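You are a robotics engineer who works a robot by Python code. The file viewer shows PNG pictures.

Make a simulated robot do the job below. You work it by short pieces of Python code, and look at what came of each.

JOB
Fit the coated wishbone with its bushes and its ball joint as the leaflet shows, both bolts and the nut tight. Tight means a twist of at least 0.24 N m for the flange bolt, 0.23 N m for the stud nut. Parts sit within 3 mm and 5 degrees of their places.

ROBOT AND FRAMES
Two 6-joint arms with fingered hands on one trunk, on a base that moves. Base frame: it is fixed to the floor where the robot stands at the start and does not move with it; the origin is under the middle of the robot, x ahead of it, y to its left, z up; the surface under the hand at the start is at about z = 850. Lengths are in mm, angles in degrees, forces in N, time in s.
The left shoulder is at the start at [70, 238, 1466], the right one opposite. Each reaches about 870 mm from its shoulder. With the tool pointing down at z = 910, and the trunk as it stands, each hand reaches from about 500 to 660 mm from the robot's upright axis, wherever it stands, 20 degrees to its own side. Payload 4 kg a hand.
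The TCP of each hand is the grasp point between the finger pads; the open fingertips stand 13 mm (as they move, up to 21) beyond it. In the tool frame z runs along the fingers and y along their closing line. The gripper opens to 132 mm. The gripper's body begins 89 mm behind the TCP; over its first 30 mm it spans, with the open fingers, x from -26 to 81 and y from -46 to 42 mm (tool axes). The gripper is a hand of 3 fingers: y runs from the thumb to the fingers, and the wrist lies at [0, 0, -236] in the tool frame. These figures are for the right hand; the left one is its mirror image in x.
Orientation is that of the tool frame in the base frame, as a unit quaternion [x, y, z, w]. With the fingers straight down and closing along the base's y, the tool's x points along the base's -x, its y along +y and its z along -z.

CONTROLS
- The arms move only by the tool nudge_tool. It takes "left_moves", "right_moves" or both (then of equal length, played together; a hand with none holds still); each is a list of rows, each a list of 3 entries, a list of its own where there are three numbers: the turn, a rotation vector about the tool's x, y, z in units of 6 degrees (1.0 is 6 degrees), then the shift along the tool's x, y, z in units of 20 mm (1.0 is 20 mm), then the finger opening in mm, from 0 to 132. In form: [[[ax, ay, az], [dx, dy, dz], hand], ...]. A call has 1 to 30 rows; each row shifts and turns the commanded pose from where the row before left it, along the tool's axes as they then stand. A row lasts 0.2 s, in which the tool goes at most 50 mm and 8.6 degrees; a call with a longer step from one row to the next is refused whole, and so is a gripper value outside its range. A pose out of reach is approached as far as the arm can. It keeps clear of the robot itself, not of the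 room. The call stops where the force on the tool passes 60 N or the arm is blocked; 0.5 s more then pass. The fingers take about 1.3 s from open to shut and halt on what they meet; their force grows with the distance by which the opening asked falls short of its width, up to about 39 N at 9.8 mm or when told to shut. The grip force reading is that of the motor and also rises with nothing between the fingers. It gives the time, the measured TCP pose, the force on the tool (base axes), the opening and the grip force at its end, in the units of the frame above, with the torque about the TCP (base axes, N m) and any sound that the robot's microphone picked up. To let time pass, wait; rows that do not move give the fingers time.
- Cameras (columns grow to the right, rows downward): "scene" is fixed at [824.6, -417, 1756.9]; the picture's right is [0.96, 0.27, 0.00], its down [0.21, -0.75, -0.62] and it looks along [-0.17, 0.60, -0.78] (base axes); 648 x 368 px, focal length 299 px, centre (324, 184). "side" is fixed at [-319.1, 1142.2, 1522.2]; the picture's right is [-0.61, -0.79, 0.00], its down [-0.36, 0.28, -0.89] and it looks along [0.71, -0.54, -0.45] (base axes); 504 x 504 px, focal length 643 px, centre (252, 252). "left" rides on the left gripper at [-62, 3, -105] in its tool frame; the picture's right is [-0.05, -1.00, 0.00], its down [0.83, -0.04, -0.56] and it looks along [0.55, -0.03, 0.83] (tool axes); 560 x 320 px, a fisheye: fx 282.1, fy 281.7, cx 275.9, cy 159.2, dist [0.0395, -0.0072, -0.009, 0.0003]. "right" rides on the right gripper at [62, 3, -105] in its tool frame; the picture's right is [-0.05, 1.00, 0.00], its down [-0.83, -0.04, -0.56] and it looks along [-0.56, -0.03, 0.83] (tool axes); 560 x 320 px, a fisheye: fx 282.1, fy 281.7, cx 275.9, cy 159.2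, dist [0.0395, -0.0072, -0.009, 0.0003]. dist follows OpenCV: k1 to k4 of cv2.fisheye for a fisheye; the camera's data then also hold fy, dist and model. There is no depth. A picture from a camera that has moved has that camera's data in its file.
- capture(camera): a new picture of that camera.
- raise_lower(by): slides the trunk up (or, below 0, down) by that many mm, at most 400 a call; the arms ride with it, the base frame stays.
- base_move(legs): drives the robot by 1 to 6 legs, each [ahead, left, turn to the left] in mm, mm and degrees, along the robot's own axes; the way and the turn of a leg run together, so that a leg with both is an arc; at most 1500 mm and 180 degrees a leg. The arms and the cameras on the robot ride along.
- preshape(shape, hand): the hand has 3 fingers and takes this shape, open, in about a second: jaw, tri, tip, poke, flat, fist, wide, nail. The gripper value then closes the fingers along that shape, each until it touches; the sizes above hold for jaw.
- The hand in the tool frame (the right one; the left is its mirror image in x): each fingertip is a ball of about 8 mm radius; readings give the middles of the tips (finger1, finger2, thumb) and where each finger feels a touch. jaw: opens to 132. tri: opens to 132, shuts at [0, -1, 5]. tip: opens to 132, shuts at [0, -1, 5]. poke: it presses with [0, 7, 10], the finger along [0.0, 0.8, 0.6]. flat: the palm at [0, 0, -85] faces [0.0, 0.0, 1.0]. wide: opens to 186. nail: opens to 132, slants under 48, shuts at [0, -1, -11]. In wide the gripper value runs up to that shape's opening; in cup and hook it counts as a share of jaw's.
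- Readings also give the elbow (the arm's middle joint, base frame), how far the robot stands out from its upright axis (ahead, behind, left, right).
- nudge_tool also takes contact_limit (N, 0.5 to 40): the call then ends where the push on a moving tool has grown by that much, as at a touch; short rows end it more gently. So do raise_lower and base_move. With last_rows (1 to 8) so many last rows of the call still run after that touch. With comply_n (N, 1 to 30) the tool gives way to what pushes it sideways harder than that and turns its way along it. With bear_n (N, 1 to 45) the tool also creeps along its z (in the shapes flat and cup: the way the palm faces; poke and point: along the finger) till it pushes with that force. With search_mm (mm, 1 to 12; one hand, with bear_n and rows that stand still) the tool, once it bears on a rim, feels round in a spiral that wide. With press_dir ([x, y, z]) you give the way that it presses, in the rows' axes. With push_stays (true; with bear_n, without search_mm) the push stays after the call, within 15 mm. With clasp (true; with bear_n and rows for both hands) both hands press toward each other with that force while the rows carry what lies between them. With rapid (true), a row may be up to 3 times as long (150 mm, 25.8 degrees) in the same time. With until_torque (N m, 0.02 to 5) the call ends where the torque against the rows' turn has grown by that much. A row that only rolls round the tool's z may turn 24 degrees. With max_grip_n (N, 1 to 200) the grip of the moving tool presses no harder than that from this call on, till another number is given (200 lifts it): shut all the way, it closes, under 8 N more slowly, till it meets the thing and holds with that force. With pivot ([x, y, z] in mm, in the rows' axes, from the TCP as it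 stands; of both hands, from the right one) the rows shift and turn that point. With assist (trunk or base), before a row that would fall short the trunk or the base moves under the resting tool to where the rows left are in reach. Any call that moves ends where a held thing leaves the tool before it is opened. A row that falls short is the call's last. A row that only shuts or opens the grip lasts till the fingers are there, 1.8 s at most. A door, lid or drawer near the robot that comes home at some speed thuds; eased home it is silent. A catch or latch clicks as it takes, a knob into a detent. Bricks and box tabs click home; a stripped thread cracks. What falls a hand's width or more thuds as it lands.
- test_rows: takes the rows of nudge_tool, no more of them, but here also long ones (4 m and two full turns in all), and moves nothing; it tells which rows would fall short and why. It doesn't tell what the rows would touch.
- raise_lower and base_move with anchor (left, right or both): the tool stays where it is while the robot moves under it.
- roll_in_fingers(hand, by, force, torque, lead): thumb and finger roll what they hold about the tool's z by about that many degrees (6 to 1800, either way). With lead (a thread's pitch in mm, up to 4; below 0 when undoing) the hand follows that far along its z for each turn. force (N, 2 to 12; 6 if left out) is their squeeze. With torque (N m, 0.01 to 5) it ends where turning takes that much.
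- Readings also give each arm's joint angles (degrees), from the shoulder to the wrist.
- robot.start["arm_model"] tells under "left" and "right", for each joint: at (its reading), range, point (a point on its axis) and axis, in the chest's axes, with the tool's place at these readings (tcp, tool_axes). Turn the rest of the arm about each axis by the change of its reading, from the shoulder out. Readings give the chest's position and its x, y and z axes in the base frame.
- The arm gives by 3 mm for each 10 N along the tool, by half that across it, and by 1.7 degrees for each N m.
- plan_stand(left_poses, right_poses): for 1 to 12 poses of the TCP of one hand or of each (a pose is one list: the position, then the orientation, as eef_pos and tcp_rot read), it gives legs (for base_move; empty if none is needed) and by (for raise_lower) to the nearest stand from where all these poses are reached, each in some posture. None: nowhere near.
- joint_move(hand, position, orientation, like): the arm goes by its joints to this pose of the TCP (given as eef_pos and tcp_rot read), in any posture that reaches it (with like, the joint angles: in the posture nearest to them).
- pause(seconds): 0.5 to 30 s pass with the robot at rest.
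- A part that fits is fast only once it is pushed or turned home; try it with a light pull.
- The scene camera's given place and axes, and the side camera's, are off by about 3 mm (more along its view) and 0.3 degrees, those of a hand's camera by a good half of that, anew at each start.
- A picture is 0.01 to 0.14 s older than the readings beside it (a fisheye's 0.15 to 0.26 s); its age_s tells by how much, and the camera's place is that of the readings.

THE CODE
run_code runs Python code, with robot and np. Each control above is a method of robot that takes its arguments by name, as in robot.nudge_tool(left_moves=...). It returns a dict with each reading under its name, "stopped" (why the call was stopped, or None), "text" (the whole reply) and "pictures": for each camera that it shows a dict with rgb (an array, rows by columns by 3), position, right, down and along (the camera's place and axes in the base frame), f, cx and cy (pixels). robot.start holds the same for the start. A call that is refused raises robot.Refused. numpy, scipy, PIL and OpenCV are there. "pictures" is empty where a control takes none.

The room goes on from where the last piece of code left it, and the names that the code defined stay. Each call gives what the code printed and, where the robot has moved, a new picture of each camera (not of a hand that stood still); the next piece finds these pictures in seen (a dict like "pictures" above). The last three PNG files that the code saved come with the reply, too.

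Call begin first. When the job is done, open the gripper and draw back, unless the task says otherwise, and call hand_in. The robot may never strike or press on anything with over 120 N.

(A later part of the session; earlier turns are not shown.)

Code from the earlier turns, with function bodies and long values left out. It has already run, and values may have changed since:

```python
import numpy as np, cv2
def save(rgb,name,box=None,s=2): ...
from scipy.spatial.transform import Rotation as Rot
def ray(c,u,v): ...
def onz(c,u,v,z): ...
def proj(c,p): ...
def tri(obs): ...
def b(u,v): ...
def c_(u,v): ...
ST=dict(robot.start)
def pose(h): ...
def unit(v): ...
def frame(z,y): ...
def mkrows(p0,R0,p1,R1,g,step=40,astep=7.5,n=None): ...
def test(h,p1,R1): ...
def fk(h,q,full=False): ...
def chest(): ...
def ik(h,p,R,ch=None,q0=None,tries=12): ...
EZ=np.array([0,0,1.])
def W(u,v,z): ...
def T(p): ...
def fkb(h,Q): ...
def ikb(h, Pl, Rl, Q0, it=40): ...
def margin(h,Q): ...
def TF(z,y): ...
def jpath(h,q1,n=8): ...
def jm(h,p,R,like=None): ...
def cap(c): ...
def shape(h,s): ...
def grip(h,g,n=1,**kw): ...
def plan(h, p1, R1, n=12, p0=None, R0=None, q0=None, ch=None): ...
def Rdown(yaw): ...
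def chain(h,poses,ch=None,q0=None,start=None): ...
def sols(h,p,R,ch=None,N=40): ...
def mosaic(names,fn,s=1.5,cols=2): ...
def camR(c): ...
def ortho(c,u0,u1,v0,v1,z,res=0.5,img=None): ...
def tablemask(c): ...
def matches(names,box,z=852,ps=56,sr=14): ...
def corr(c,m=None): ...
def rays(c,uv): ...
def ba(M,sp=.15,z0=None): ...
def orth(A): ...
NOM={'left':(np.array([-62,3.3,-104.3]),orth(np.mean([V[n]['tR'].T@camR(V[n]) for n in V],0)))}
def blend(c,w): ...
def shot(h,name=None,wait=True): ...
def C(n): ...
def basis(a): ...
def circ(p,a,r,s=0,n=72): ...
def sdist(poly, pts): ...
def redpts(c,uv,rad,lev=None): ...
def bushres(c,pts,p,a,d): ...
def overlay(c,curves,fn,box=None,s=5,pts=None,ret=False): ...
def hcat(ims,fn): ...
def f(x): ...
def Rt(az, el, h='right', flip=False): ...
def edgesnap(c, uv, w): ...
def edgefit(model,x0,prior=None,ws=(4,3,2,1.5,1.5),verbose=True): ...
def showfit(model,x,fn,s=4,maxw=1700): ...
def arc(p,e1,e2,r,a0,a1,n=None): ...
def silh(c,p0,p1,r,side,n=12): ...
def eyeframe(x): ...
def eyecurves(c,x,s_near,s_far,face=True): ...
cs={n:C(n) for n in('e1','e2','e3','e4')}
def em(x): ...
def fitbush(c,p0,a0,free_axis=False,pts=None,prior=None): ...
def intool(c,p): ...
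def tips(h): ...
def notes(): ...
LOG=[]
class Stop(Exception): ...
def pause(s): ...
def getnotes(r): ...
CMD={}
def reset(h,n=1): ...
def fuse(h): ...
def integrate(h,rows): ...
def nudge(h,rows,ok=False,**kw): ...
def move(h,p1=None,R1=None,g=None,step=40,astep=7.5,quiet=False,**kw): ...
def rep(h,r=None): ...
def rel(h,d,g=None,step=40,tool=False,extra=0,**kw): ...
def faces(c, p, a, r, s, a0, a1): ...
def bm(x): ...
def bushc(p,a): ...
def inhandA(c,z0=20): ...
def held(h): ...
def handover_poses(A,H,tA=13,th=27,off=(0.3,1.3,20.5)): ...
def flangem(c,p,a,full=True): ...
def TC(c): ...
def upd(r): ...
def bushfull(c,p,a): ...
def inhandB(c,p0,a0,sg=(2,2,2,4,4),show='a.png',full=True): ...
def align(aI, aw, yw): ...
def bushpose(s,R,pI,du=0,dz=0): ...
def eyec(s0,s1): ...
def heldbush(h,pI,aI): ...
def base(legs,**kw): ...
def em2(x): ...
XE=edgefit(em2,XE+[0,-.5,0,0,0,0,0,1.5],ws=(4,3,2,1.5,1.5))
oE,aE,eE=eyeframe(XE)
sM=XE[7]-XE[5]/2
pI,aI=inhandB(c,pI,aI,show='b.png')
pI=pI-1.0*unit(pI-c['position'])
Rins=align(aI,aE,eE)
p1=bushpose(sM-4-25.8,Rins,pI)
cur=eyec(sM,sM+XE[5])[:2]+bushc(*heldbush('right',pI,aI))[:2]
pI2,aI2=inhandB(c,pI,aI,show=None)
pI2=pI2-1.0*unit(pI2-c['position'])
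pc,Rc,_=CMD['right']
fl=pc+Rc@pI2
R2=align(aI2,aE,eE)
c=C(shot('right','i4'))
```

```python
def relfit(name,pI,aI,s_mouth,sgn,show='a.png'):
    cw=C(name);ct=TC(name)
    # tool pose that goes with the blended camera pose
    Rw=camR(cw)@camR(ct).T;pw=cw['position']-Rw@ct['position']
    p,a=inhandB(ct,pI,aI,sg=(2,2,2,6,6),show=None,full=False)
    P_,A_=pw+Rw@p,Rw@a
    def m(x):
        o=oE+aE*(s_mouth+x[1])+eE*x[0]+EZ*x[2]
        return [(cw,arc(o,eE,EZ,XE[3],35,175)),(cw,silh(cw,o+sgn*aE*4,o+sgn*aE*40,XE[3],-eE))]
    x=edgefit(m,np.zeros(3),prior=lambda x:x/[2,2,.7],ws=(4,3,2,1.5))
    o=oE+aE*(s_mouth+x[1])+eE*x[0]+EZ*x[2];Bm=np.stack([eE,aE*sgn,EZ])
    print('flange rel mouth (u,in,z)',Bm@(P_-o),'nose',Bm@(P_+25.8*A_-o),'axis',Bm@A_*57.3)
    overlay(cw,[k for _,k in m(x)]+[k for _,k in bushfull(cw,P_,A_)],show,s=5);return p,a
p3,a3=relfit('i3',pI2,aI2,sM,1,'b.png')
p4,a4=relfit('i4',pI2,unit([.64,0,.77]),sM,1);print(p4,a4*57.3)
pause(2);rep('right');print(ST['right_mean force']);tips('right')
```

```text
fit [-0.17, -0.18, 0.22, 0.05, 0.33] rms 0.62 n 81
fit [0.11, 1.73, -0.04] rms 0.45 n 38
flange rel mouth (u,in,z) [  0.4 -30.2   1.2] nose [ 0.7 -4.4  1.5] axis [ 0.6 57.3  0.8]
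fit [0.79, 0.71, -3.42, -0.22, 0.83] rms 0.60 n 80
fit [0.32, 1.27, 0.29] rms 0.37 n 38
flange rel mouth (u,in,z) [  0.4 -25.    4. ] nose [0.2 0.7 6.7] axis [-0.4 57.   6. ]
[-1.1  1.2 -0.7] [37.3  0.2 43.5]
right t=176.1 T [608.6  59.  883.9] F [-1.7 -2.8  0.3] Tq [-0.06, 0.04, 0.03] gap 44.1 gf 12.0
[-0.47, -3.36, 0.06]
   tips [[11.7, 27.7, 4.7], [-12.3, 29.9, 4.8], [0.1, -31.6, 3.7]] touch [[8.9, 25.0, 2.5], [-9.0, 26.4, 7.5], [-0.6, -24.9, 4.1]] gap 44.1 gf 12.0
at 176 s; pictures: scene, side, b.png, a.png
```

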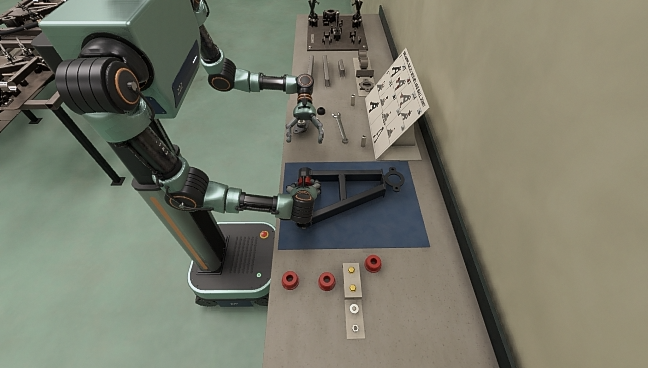

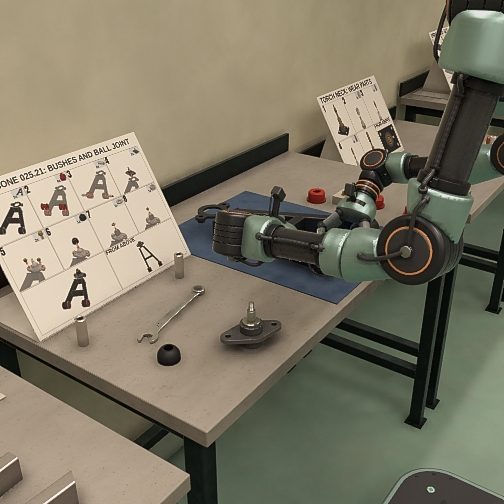

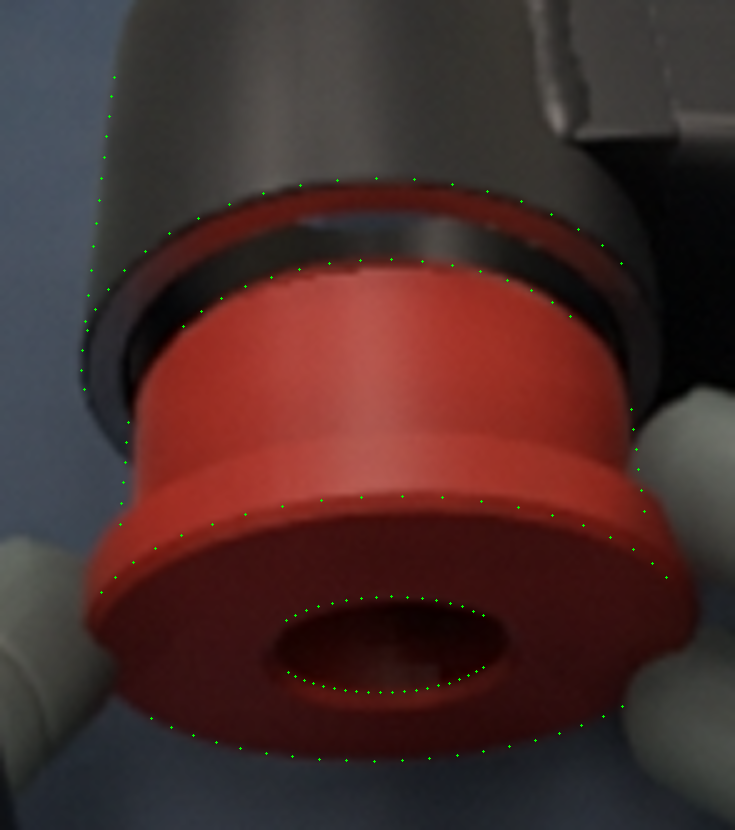

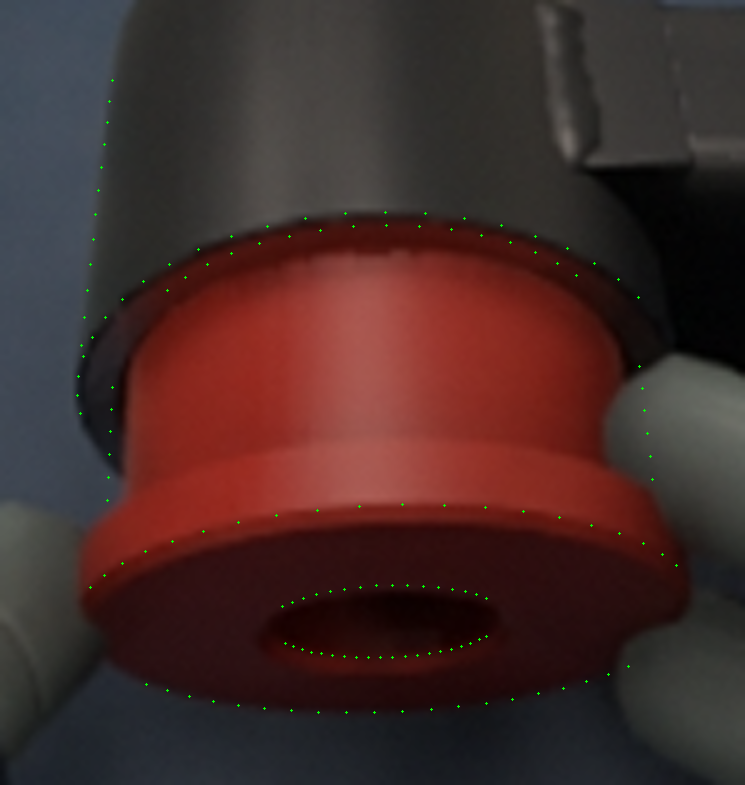

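```python
for l in LOG[-22:]: print(l['clock'],T(l['right_eef_pos']),T(l['right_ft_force']),np.round(T(l['right_ft_torque']),2).tolist())
rel('right',T(aE)*-3)
def bushfull(c,p,a):
    s=np.cross(a,p-c['position'])
    return [faces(c,p,a,26.1,0,120,240),faces(c,p,a,26.3,0,-60,60),faces(c,p,a,10.7,0,130,230),faces(c,p,a,10.3,.8,-60,60),faces(c,p,a,22.0,25.5,130,230),(c,silh(c,p+a*11,p+a*22,22.9,s,8)),(c,silh(c,p+a*11,p+a*22,22.9,-s,8))]
c=TC(shot('right','i5',wait=False));pI,aI=inhandB(c,np.array([-2,.8,3]),unit([.65,0,.76]),sg=(1,2,1,4,4),show='a.png');print(pI,aI*57.3)
```

```text
147.0 [606.    4.  976.1] [ 0.5 -0.1  0. ] [0.0, 0.0, 0.03]
149.9 [605.3   4.5 974.7] [-0.4 -0.1 -0.3] [-0.04, 0.0, 0.0]
Traceback (most recent call last):
  File "code46", line 2, in <module>
    for l in LOG[-22:]: print(l['clock'],T(l['right_eef_pos']),T(l['right_ft_force']),np.round(T(l['right_ft_torque']),2).tolist())
                              ~^^^^^^^^^
KeyError: 'clock'
at 176 s; pictures: none, as the robot has not moved
```

```python
for l in LOG[-20:]:
    if 'clock' in l: print(l['clock'],T(l['right_eef_pos']),T(l['right_ft_force']),np.round(T(l['right_ft_torque']),2).tolist())
rel('right',T(aE)*-3)
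def bushfull(c,p,a):
    s=np.cross(a,p-c['position'])
    return [faces(c,p,a,26.1,0,120,240),faces(c,p,a,26.3,0,-60,60),faces(c,p,a,10.7,0,130,230),faces(c,p,a,10.3,.8,-60,60),faces(c,p,a,22.0,25.5,130,230),(c,silh(c,p+a*11,p+a*22,22.9,s,8)),(c,silh(c,p+a*11,p+a*22,22.9,-s,8))]
c=TC(shot('right','i5'));pI,aI=inhandB(c,np.array([-2,.8,3]),unit([.65,0,.76]),sg=(1,2,1,4,4),show='a.png');print(pI,aI*57.3)
```

```text
152.5 [610.3  34.8 948.1] [-0.1  0.  -0.1] [-0.03, 0.05, -0.01]
153.2 [609.4  37.2 934.7] [ 0.7 -0.1  0.4] [-0.01, 0.01, -0.03]
158.8 [610.2  45.4 887.2] [ 0.2 -1.4 -0.3] [-0.03, -0.02, -0.01]
159.8 [610.   45.1 887.4] [ 0.3 -0.4  0.2] [0.02, 0.03, -0.03]
161.7 [610.5  45.  887.1] [0.6 0.3 0.9] [-0.02, -0.0, -0.01]
163.0 [609.9  25.7 908.9] [-0.3 -0.3 -0.5] [-0.01, -0.02, 0.01]
165.6 [609.4  23.6 906.5] [ 0.4  0.3 -0.2] [0.03, -0.01, 0.01]
167.5 [607.8  50.4 888.9] [ 0.3 -0.3 -0.3] [0.01, -0.0, 0.0]
168.4 [609.6  51.7 884.5] [-0.1 -1.3  2.8] [0.02, 0.02, 0.02]
169.7 [609.2  49.8 885.4] [-1.1  0.3 -0.2] [-0.02, -0.0, -0.01]
171.0 [609.1  55.1 886.2] [-1.  -0.1  0.3] [-0.03, -0.02, -0.04]
172.1 [608.7  57.3 884.7] [-0.5 -3.1  0.6] [-0.07, 0.02, -0.03]
173.6 [608.4  59.  883.8] [-0.3 -2.8 -0.1] [-0.04, -0.02, -0.01]
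176.1 [608.6  59.  883.9] [-1.7 -2.8  0.3] [-0.06, 0.04, 0.03]
right t=176.6 T [608.4  56.4 885.2] F [ 0.1 -0.7 -0.2] Tq [-0.07, 0.01, 0.0] gap 43.8 gf 11.9
fit [-1.21, -0.1, 0.35, -1.33, -1.63] rms 0.65 n 110
[-3.2  0.7  3.4] [36.   1.3 44.6]
at 177 s; pictures: scene, side, a.png
```

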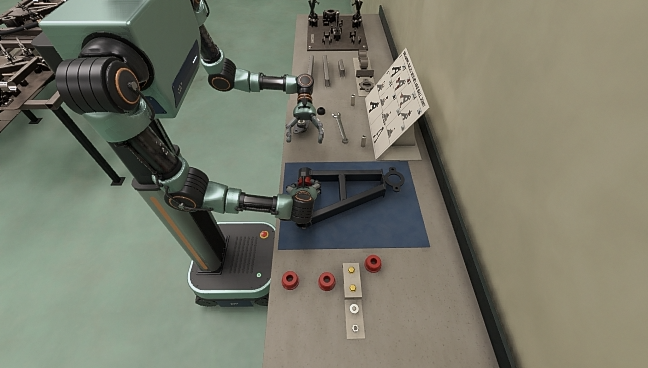

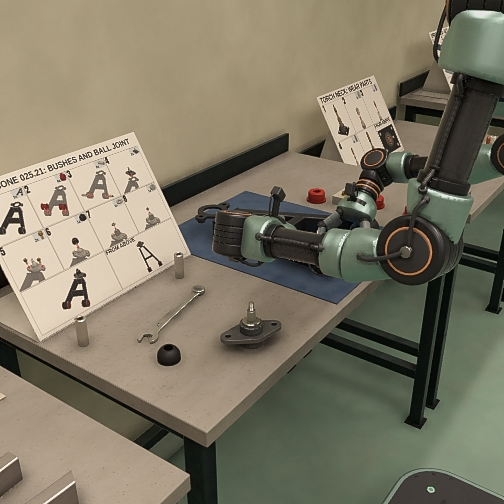

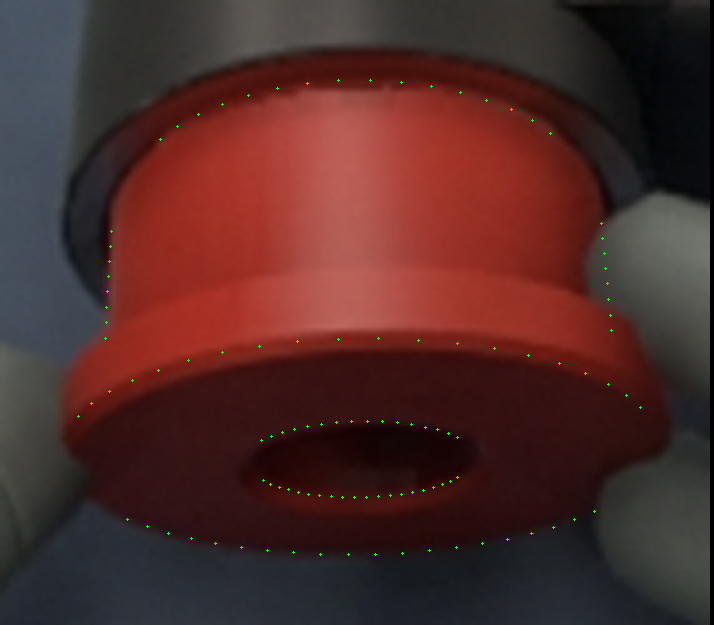

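```python
aI=unit([aI[0],0.005,aI[2]])
pc,Rc,_=CMD['right'];fl=pc+Rc@pI
R2=align(aI,aE,eE)
move('right',fl-R2@pI-1*aE,R2)
r=rel('right',[0,0,-5],step=.5,contact_limit=1.5)
rel('right',[0,0,1.0])
for i in range(4):
    r=rel('right',T(aE)*4,step=1,contact_limit=4,extra=2);tips('right');print(T(ST['right_mean force']) if 'right_mean force' in ST else '')
    if r['stopped']: break
c=C(shot('right','i6'));save(c['rgb'],'a.png',(170,0,390,180),5)
```

```text
right t=177.8 T [609.1  57.5 887.4] err [0.7 2.  2.8] ang 0.4 F [-0.7  0.3 -0.3] gap 43.6 gf 11.5
   !! ["stopped in row 6 (right hand): the force on the tool changed by as much as was asked; the commanded pose now lies on the row's line, as far along as the tool got"]
right t=179.5 T [608.8  55.7 884.6] F [-0.4  0.1  1.6] Tq [0.04, -0.01, 0.01] gap 43.6 gf 12.0
right t=180.2 T [608.3  56.1 884.9] F [-0.1  0.   0.3] Tq [-0.02, 0.01, 0.02] gap 43.6 gf 12.1
   !! ["stopped in row 5 (right hand): the force on the tool changed by as much as was asked; the commanded pose now lies on the row's line, as far along as the tool got"]
right t=181.8 T [609.1  58.1 885.2] F [-0.7 -1.3 -0.4] Tq [0.01, -0.0, -0.03] gap 43.6 gf 11.8
   tips [[12.0, 28.2, 4.4], [-12.3, 29.9, 4.8], [0.1, -31.6, 3.7]] touch [[8.0, 24.5, 3.4], [-7.9, 26.0, 7.8], [-0.3, -25.2, 4.1]] gap 43.6 gf 11.8
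at 182 s; pictures: scene, right, side, a.png
```

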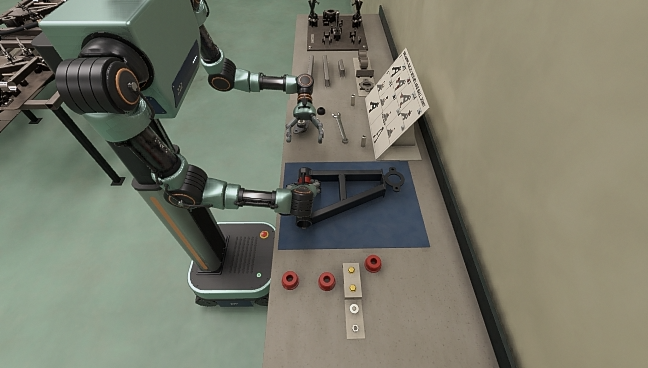

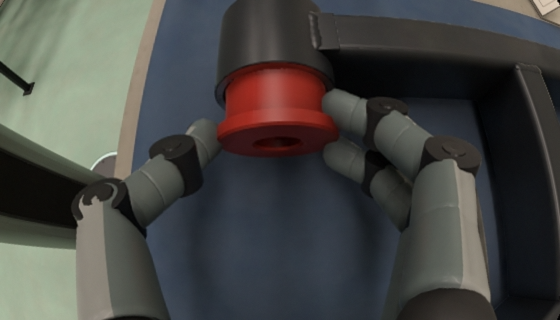

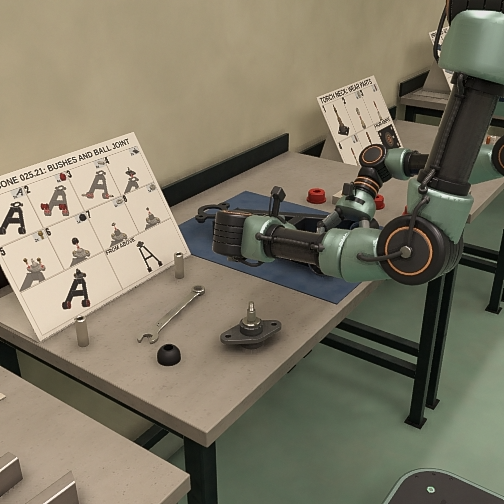

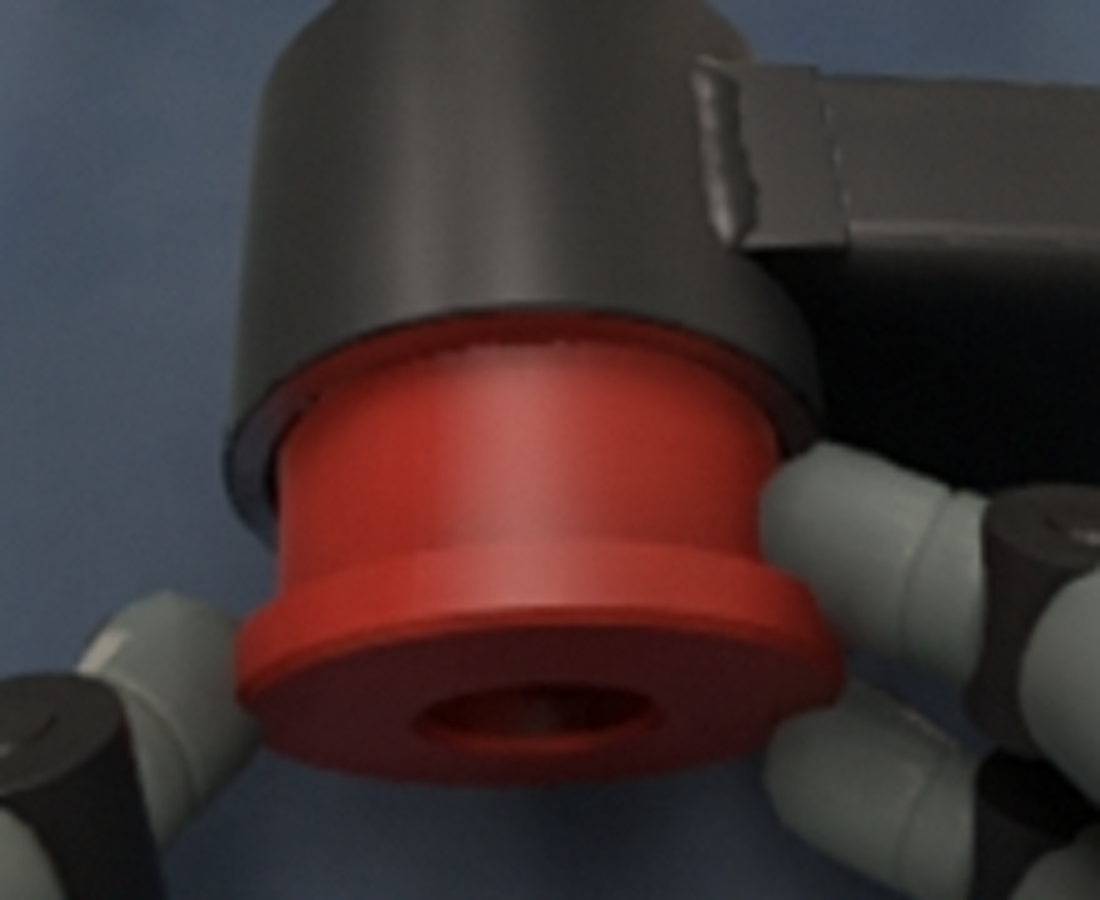

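```python
tg=W(609,75,880);res=[]
for az in(-90,-75,-60):
  for el in(10,25,40):
    for cu,cv in((440,150),(440,200),(470,220),(420,100)):
        z=np.array([np.cos(np.radians(az))*np.cos(np.radians(el)),np.sin(np.radians(az))*np.cos(np.radians(el)),-np.sin(np.radians(el))])
        xx=np.array([-np.sin(np.radians(az)),np.cos(np.radians(az)),0]);R=TF(z,np.cross(z,xx))
        cpos=W(cu,cv,915);p=cpos-R@NOM['left'][0];Rc=R@NOM['left'][1];d=Rc.T@(tg-cpos)
        ss=[s for s in sols('left',p,R,N=16) if s[5]<0 and s[1]<100]
        if ss: print(az,el,cu,cv,'tcp',T(p),'img deg',np.degrees(np.arctan2(d[:2],d[2])),ss[0])
```

```text
-90 10 440 150 tcp [502.   47.9 893.6] img deg [ 4.4 31.1] [  -9.4   -5.4    0.    69.4   76.4  -83.  -119.2]
-90 10 440 200 tcp [502.   97.9 893.6] img deg [ 1.1 19. ] [  -9.7    0.8    0.    70.    82.3  -85.2 -119.2]
-90 10 470 220 tcp [532.  117.9 893.6] img deg [0.5 9.4] [  -4.4    3.2    0.    64.8   84.4  -86.2 -119.3]
-90 10 420 100 tcp [482.   -2.1 893.6] img deg [ 8.7 47.2] [ -12.1  -11.8    0.    70.1   70.4  -80.6 -120.5]
-90 25 440 150 tcp [502.   56.9 867.9] img deg [-3.2 30.2] [ -12.9   -7.4    0.    79.3   59.6  -78.8 -110.8]
-90 25 440 200 tcp [502.  106.9 867.9] img deg [-8.6 19. ] [ -13.1   -0.4    0.    80.1   66.5  -80.2 -110.9]
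-90 25 470 220 tcp [532.  126.9 867.9] img deg [-10.6   9.5] [  -8.     2.3    0.    75.4   69.1  -81.  -110.7]
-90 25 420 100 tcp [482.    6.9 867.9] img deg [ 4.6 45.2] [ -15.7  -14.7    0.    79.6   52.7  -76.8 -112.5]
-90 40 440 150 tcp [502.   72.2 845.4] img deg [-10.8  30.8] [ -15.2  -11.     0.    86.5   40.5  -77.5 -103.9]
-90 40 440 200 tcp [502.  122.2 845.4] img deg [-18.2  20.9] [ -15.4   -3.3    0.    87.9   48.2  -78.6 -103.4]
-90 40 470 220 tcp [532.  142.2 845.4] img deg [-21.6  11.7] [ -10.4   -0.1    0.    83.6   51.3  -79.2 -102.8]
-90 40 420 100 tcp [482.   22.2 845.4] img deg [ 0.3 43.9] [ -18.3  -19.     0.    86.4   33.   -75.2 -106. ]
-75 10 440 150 tcp [526.3  67.4 893.6] img deg [ 2.1 16.5] [ -15.5   -4.2    0.    74.7   84.9  -70.8 -119.1]
-75 10 440 200 tcp [526.3 117.4 893.6] img deg [-0.3  4.3] [ -15.6    2.4    0.    75.    91.3  -72.5 -119. ]
-75 10 470 220 tcp [556.3 137.4 893.6] img deg [-0.4 -5.3] [ -10.6    4.8    0.    70.5   93.4  -73.5 -118.4]
-75 10 420 100 tcp [506.3  17.4 893.6] img deg [ 4.3 32.6] [ -18.2  -11.     0.    75.3   79.   -69.1 -121.1]
-75 25 440 150 tcp [524.   76.1 867.9] img deg [-8.  16.3] [ -18.5   -6.2    0.    83.9   65.8  -66.3 -107.1]
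-75 25 440 200 tcp [524.  126.1 867.9] img deg [-12.2   4.5] [ -18.6    1.3    0.    84.4   73.2  -67.2 -107. ]
-75 25 470 220 tcp [554.  146.1 867.9] img deg [-13.6  -5.2] [ -13.6    4.1    0.    80.4   75.6  -68.  -106.3]
-75 25 420 100 tcp [504.   26.1 867.9] img deg [-3.  31.6] [ -21.4  -13.8    0.    84.3   59.   -64.9 -109.4]
-75 40 440 150 tcp [520.   90.9 845.4] img deg [-18.  18.] [-20.2  -9.7   0.   90.7  44.3 -66.3 -96.1]
-75 40 440 200 tcp [520.  140.9 845.4] img deg [-23.9   6.8] [-20.3  -1.4   0.   91.6  52.3 -66.7 -95.3]
-75 40 470 220 tcp [550.  160.9 845.4] img deg [-26.7  -3.3] [-15.3   1.9   0.   87.8  55.2 -67.4 -94.3]
-75 40 420 100 tcp [500.   40.9 845.4] img deg [-10.3  32.2] [-23.3 -18.2   0.   90.5  37.1 -64.4 -99. ]
-60 10 440 150 tcp [544.8  92.5 893.6] img deg [0.8 1.8] [ -21.4   -4.2    0.    79.    93.9  -58.4 -121.9]
-60 10 440 200 tcp [544.8 142.5 893.6] img deg [ -1.  -10.5] [ -21.4    2.8    0.    79.1  100.6  -59.7 -121.6]
-60 10 470 220 tcp [574.8 162.5 893.6] img deg [ -0.6 -20.1] [ -16.7    5.3    0.    75.5  102.4  -60.4 -120.2]
-60 10 420 100 tcp [524.8  42.5 893.6] img deg [ 1.9 17.9] [ -24.   -11.3    0.    79.1   88.5  -57.5 -124.8]
-60 25 440 150 tcp [540.3 100.3 867.9] img deg [-11.4   1.8] [ -24.1   -6.1    0.    87.8   71.2  -53.2 -105.1]
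-60 25 440 200 tcp [540.3 150.3 867.9] img deg [-15.  -10.5] [ -24.2    1.8    0.    88.2   79.   -53.5 -104.8]
-60 25 470 220 tcp [570.3 170.3 867.9] img deg [-16.1 -20.4] [ -19.4    4.8    0.    84.8   81.   -54.2 -103.3]
-60 25 420 100 tcp [520.3  50.3 867.9] img deg [-7.9 17.7] [ -27.   -14.1    0.    87.8   65.2  -52.3 -108.5]
-60 40 440 150 tcp [532.6 113.6 845.4] img deg [-23.5   3.8] [-25.3  -9.5   0.   94.2  46.1 -54.3 -88.6]
-60 40 440 200 tcp [532.6 163.6 845.4] img deg [-28.7  -8.9] [-25.3  -0.7   0.   95.   54.1 -54.3 -87.3]
-60 40 470 220 tcp [562.6 183.6 845.4] img deg [-31.2 -19.8] [-20.5   2.8   0.   91.7  56.6 -55.1 -85.7]
-60 40 420 100 tcp [512.6  63.6 845.4] img deg [-17.7  19.4] [-28.5 -18.4   0.   93.8  39.7 -52.7 -92.8]
at 182 s; pictures: none, as the robot has not moved
```

```python
def sideR(az,el):
    z=np.array([np.cos(np.radians(az))*np.cos(np.radians(el)),np.sin(np.radians(az))*np.cos(np.radians(el)),-np.sin(np.radians(el))])
    xx=np.array([-np.sin(np.radians(az)),np.cos(np.radians(az)),0]);return TF(z,np.cross(z,xx))
Rs=sideR(-90,10)
chain('left',[(W(490,180,1000),Rs),(W(485,130,915),Rs)])
move('left',W(490,180,1000),Rs,g=40)
move('left',W(485,110,915),Rs,step=15,contact_limit=4)
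cl=C(shot('left','s1'));held('right')
overlay(cl,eyec(sM,sM+XE[5])[::2],'a.png',s=8)
save(cl['rgb'],'b.png',None,2)
```

```text
[ 490.  180. 1000.] err 0.0 margin 27.0 [ -20.3   16.8    0.    97.7   97.   -85.3 -102.2]
   [485. 130. 915.] err 0.0 margin 28.2 [ -14.7    5.4    0.    78.6   86.5  -86.5 -115.8]
left t=185.3 T [489.1 181.3 998.7] err [-0.9  1.3 -1.3] ang 0.2 F [-0.1 -0.2  0.2] gap 40.4 gf 0.0
left t=190.2 T [484.1 110.6 915.5] err [-0.9  0.6  0.5] ang 0.4 F [-0.4 -0.9  0.2] gap 40.4 gf 0.1
    right gap 43.5 touch [[7.5, 24.1, 3.7], [-8.1, 26.0, 7.7], [-0.4, -24.3, 3.5]]
at 191 s; pictures: scene, left, side, a.png, b.png
```

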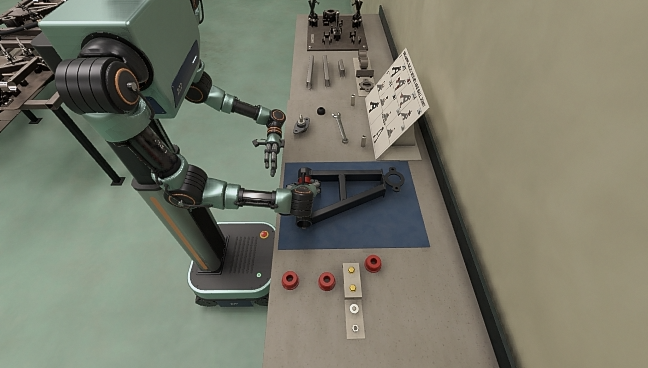

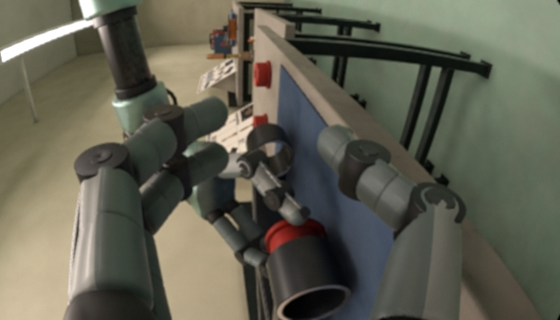

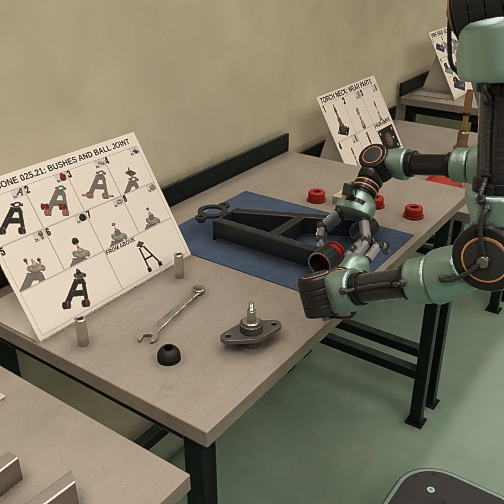

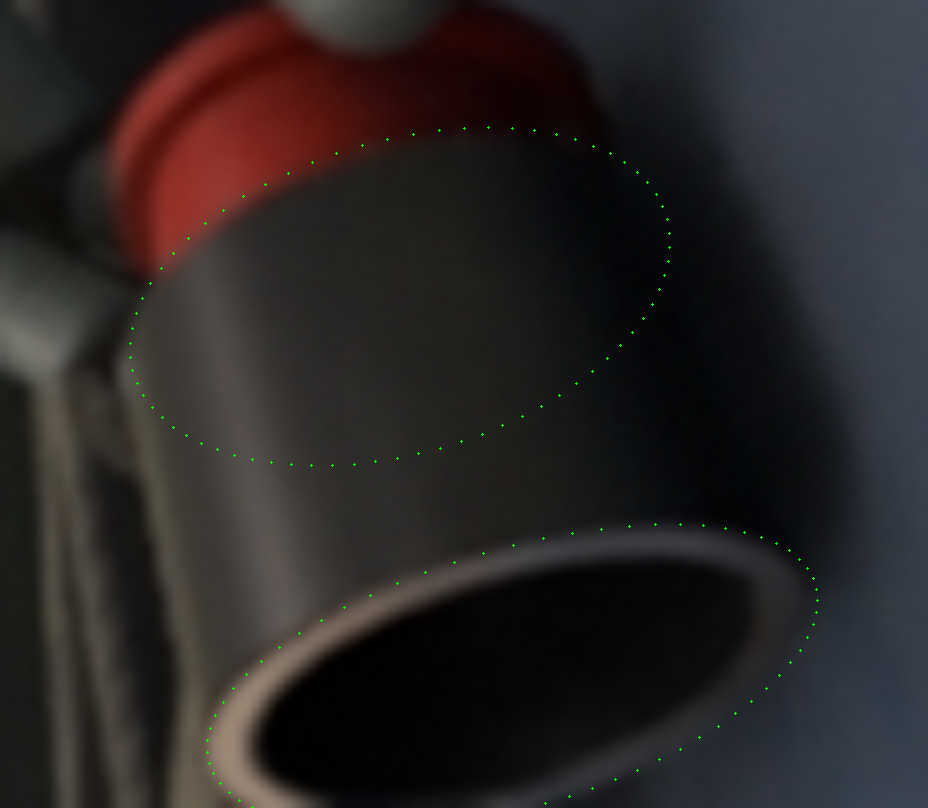

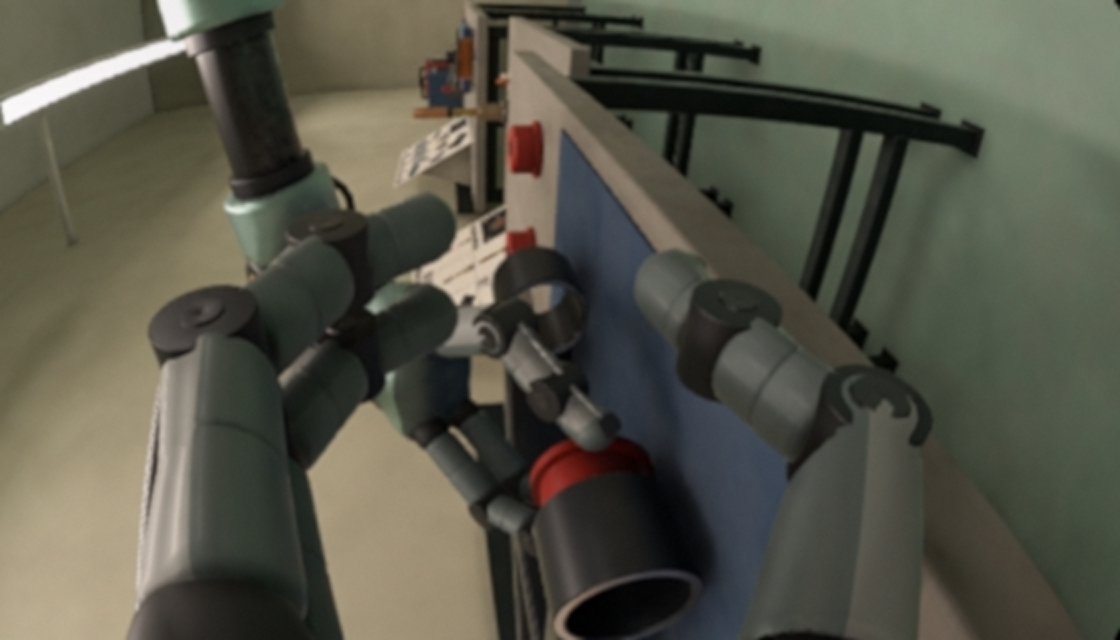

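```python
Rs2=sideR(-72,8)
move('left',W(415,125,925)-Rs2@NOM['left'][0],Rs2,step=15,contact_limit=4,g=50)
cl=C(shot('left','s2'));held('right');rep('right')
fl=oE+aE*(sM-25)
overlay(cl,[circ(oE+aE*sM,aE,XE[3]),circ(fl,aE,26.9,1),circ(fl,aE,26.9,5),circ(fl,aE,23,23)],'a.png',s=8)
```

```text
left t=194.0 T [505.4  46.4 907.3] err [-0.4  0.1  0.1] ang 0.5 F [-0.2 -0.4  0. ] gap 49.8 gf 0.0
    right gap 43.5 touch [[8.0, 23.4, 2.7], [-8.5, 24.7, 8.5], [-0.9, -24.8, 5.1]]
right t=194.0 T [609.2  57.9 885.3] F [-0.7 -0.5  0.4] Tq [0.01, 0.01, -0.03] gap 43.5 gf 11.8
at 194 s; pictures: scene, left, side, a.png
```

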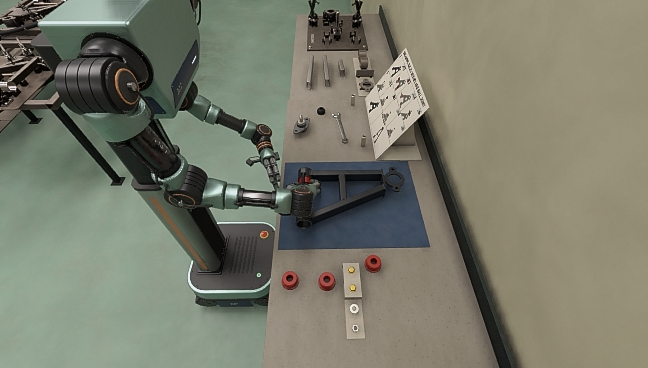

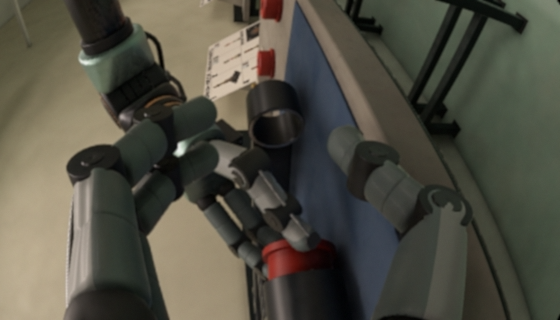

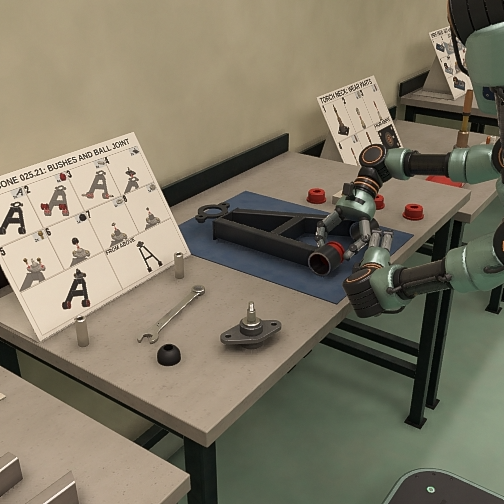

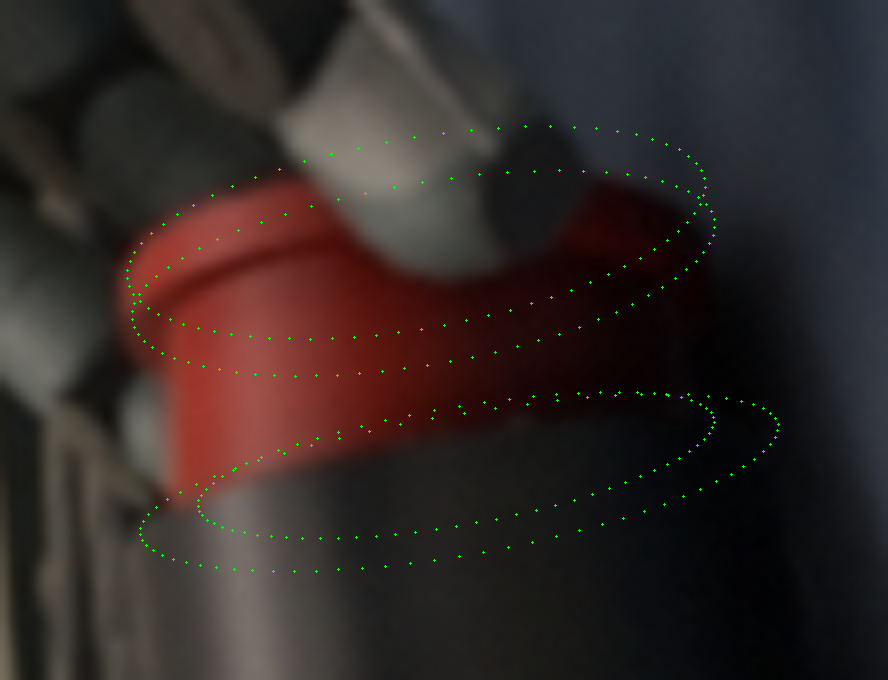

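```python
def turn(h,axis_w,deg,about,shift=(0,0,0),**kw):
    p,R,_=CMD[h];Q=Rot.from_rotvec(unit(axis_w)*np.radians(deg)).as_matrix()
    return move(h,about+Q@(p-about)+np.array(shift),Q@R,**kw)
grip('right',0,max_grip_n=8)
rel('right',T(aE)*-2.5+[0,0,.3])
pc,Rc,_=CMD['right'];turn('right',eE,-7,pc+Rc@pI,astep=3.5)
cl=C(shot('left','s3'));held('right');rep('right')
fl=oE+aE*(sM-26.5)
overlay(cl,[circ(oE+aE*sM,aE,XE[3]),circ(fl,aE,26.9,1),circ(fl,aE,26.9,5),circ(fl,aE,23,23)],'a.png',s=8)
```

```text
right t=195.6 T [609.   56.  885.8] F [-0.9 -0.9 -0.2] Tq [-0.04, 0.05, 0.02] gap 43.4 gf 7.9
right t=196.3 T [608.2  55.4 886.3] err [-0.9 -0.8  0.6] ang 0.3 F [ 0.  -0.9  1.3] gap 43.2 gf 8.6
    right gap 43.2 touch [[8.3, 24.7, 4.3], [-6.8, 26.9, 9.1], [-1.4, -24.0, 4.9]]
right t=196.3 T [608.2  55.4 886.3] F [ 0.  -0.9  1.3] Tq [0.01, -0.01, -0.03] gap 43.2 gf 8.6
at 197 s; pictures: scene, right, side, a.png
```

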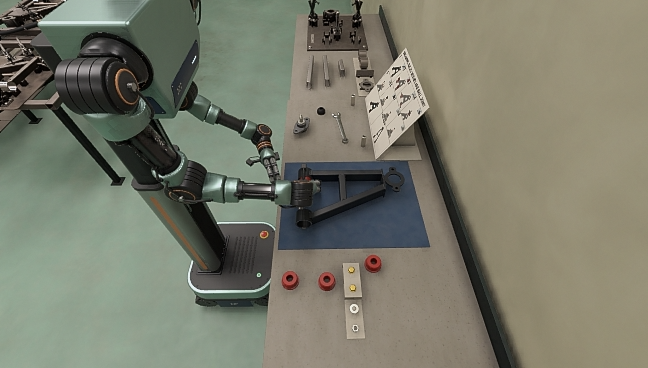

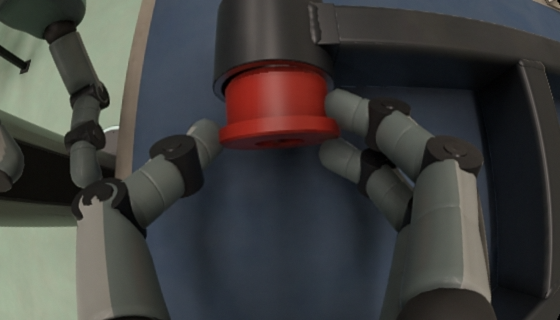

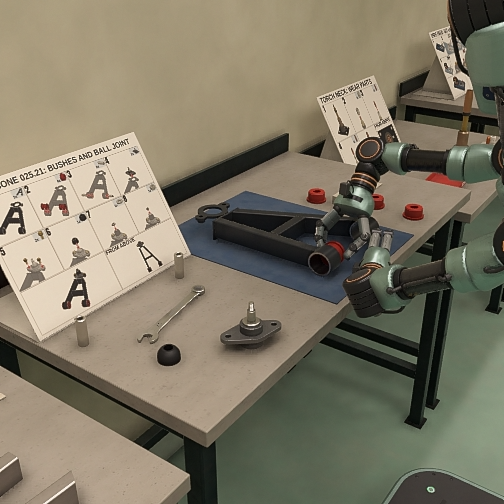

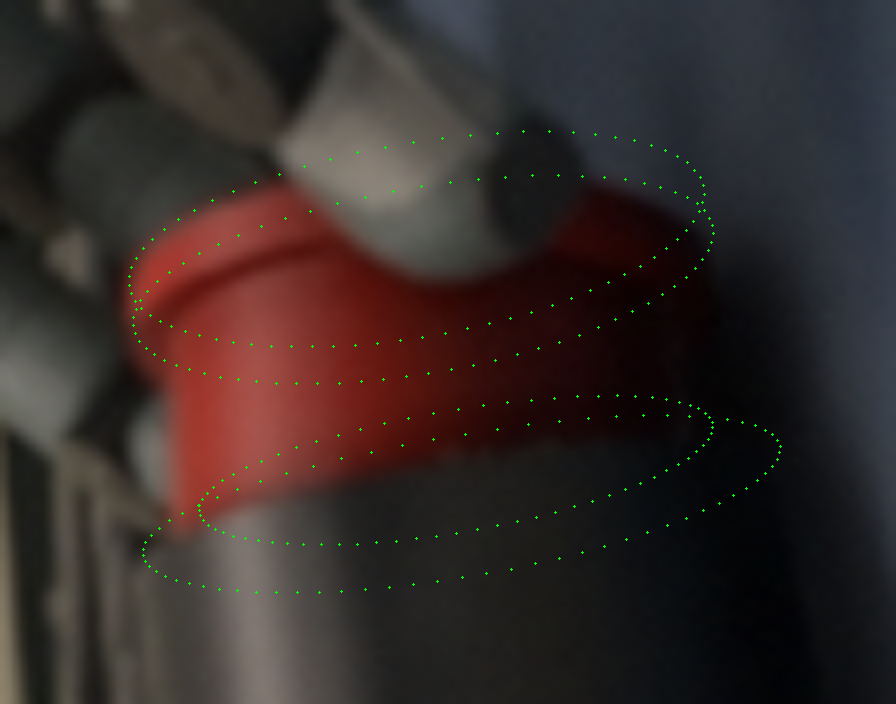

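```python
rel('right',[0,0,2]);rel('right',T(aE)*-4,extra=2);print(T(ST['right_mean force']))
cl=C(shot('left','s4'));held('right');cr_=C(shot('right','s4r',wait=False))
def twoview(cl,cr,p0,a0,sgn=1):
    a,e1,e2=basis(a0)
    def un(x): return p0+x[:3],unit(a+np.radians(x[3])*e1+np.radians(x[4])*e2)
    def m(x):
        p,a=un(x);up=unit(EZ-a*a[2]);e=unit(np.cross(a,up))*np.sign(np.cross(a,up)@eE)
        return [(cl,silh(cl,p+a*12,p+a*22,22.9,EZ,10)),(cl,arc(p+a*1,e,up,26.9,95,140)),(cl,arc(p+a*1,e,up,26.9,205,240,6)),(cl,arc(p+a*5.2,e,up,26.9,110,155))]+[bushfull(cr,p,a)[i] for i in(0,1,4,5)]
    x=edgefit(m,np.zeros(5),prior=lambda x:x/np.array([2,2,2,5,5]),ws=(4,3,2,1.5));showfit(m,x,'a.png',s=6);p,a=un(x)
    Bm=np.stack([eE,aE,EZ]);print('flange',Bm@(p-oE),'nose',Bm@(p+25.8*a-oE),'axis',Bm@a*57.3,'mouth',sM);return p,a
pw,aw=twoview(cl,cr_,heldbush('right',pI,aI)[0],unit(aE+.1*EZ))
```

```text
right t=197.5 T [609.3  56.4 886.1] F [-0.9 -0.8 -0.4] Tq [-0.02, -0.0, -0.01] gap 41.5 gf 7.9
right t=198.1 T [609.8  53.1 887.2] F [-0.2 -0.2  0.1] Tq [-0.03, 0.02, -0.01] gap 41.2 gf 8.1
[ 0.2 -0.2  0.1]
    right gap 41.2 touch [[8.0, 25.1, 3.8], [-6.5, 27.7, 11.2], [-0.1, -23.9, 4.8]]
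fit [1.72, 0.24, 1.72, -1.66, -0.26] rms 0.55 n 90
flange [ 2.9 52.9  4. ] nose [ 2.2 78.6  6.7] axis [-1.7 57.   6. ] mouth 81.35500918259221
at 199 s; pictures: scene, right, side, a.png
```

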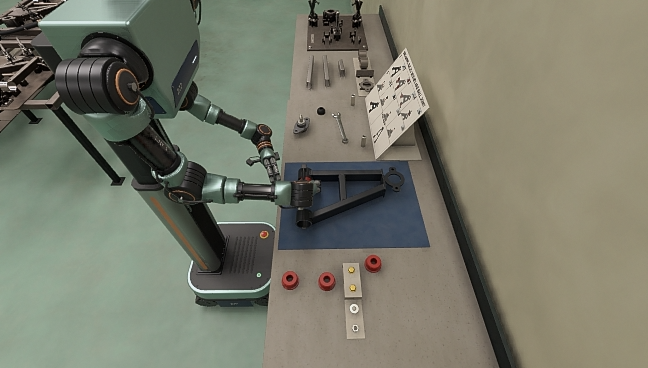

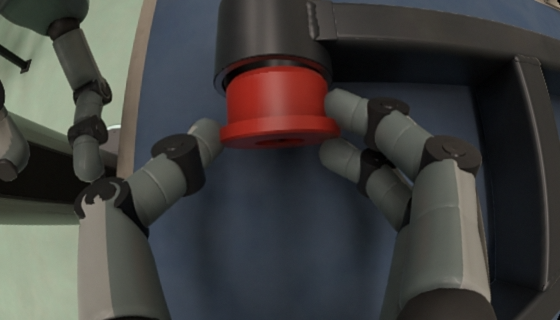

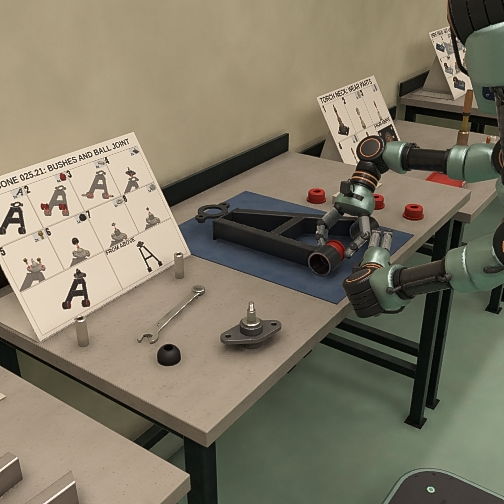

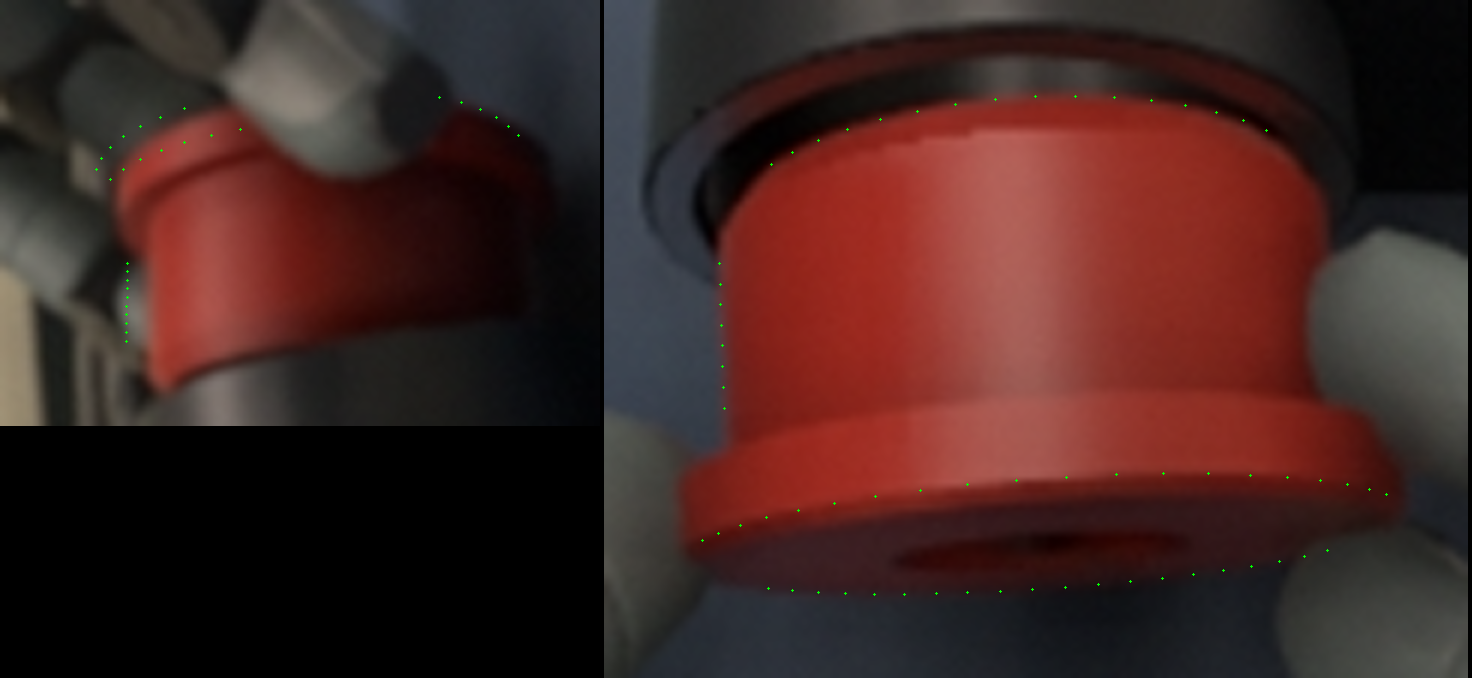

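```python
def redcam(c):
    d=dict(c);im=c['rgb'].astype(np.float32);r=np.clip((im[...,0]-.5*(im[...,1]+im[...,2]))*2,0,255).astype(np.uint8);d['rgb']=np.stack([r,r,r],-1);return d
def twoview(cl,cr,p0,a0,show='a.png'):
    a,e1,e2=basis(a0);rl,rr=redcam(cl),redcam(cr)
    def un(x): return p0+x[:3],unit(a+np.radians(x[3])*e1+np.radians(x[4])*e2)
    def m(x):
        p,a=un(x);up=unit(EZ-a*a[2]);e=unit(np.cross(a,up))*np.sign(np.cross(a,up)@eE)
        return [(rl,silh(cl,p+a*12,p+a*22,22.9,EZ,10)),(rl,arc(p+a*1,e,up,26.9,95,140)),(rl,arc(p+a*1,e,up,26.9,205,240,6)),(cl,arc(p+a*5.2,e,up,26.9,110,155))]+[bushfull(cr,p,a)[i] for i in(0,1)]+[bushfull(rr,p,a)[i] for i in(4,5)]
    x=edgefit(m,np.zeros(5),prior=lambda x:x/np.array([2,2,2,5,5]),ws=(4,3,2,1.5));showfit(m,x,show,s=4);p,a=un(x)
    Bm=np.stack([eE,aE,EZ]);print('flange',Bm@(p-oE),'nose',Bm@(p+25.8*a-oE),'axis',Bm@a*57.3,'mouth',sM);return p,a
pw,aw=twoview(cl,cr_,pw-2.5*EZ-eE,aw,'b.png')
def steer(h,pw,aw,pt,at,**kw):
    p,R,_=CMD[h];ax=np.cross(aw,at);Q=Rot.from_rotvec(unit(ax)*np.arcsin(np.linalg.norm(ax))).as_matrix()
    return move(h,pt+Q@(p-pw),Q@R,**kw)
at=unit(aE-np.radians(1.5)*EZ);pt=oE+aE*(sM-29)+EZ*.7
steer('right',pw,aw,pt,at,astep=4)
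cl=C(shot('left','s5'));held('right');cr_=C(shot('right','s5r',wait=False));rep('right')
pw,aw=twoview(cl,cr_,pt,at)
```

```text
fit [0.42, 0.95, 0.1, 0.09, 0.3] rms 0.70 n 99
flange [ 2.6 53.7  1.6] nose [ 1.9 79.4  4.1] axis [-1.6 57.   5.7] mouth 81.35500918259221
right t=199.5 T [607.   52.3 887.2] err [0.5 0.6 0.5] ang 0.3 F [ 0.3 -0.2 -0.1] gap 41.2 gf 8.8
    right gap 41.2 touch [[7.6, 25.5, 3.0], [-6.9, 27.4, 11.1], [-1.0, -23.9, 4.4]]
right t=199.5 T [607.   52.3 887.2] F [ 0.3 -0.2 -0.1] Tq [-0.05, 0.0, -0.02] gap 41.2 gf 8.8
fit [0.17, 0.43, -0.01, -0.17, -0.12] rms 0.72 n 98
flange [ 0.3 52.7  0.7] nose [ 0.2 78.5  0.1] axis [-0.2 57.3 -1.4] mouth 81.35500918259221
at 200 s; pictures: scene, right, side, b.png, a.png
```

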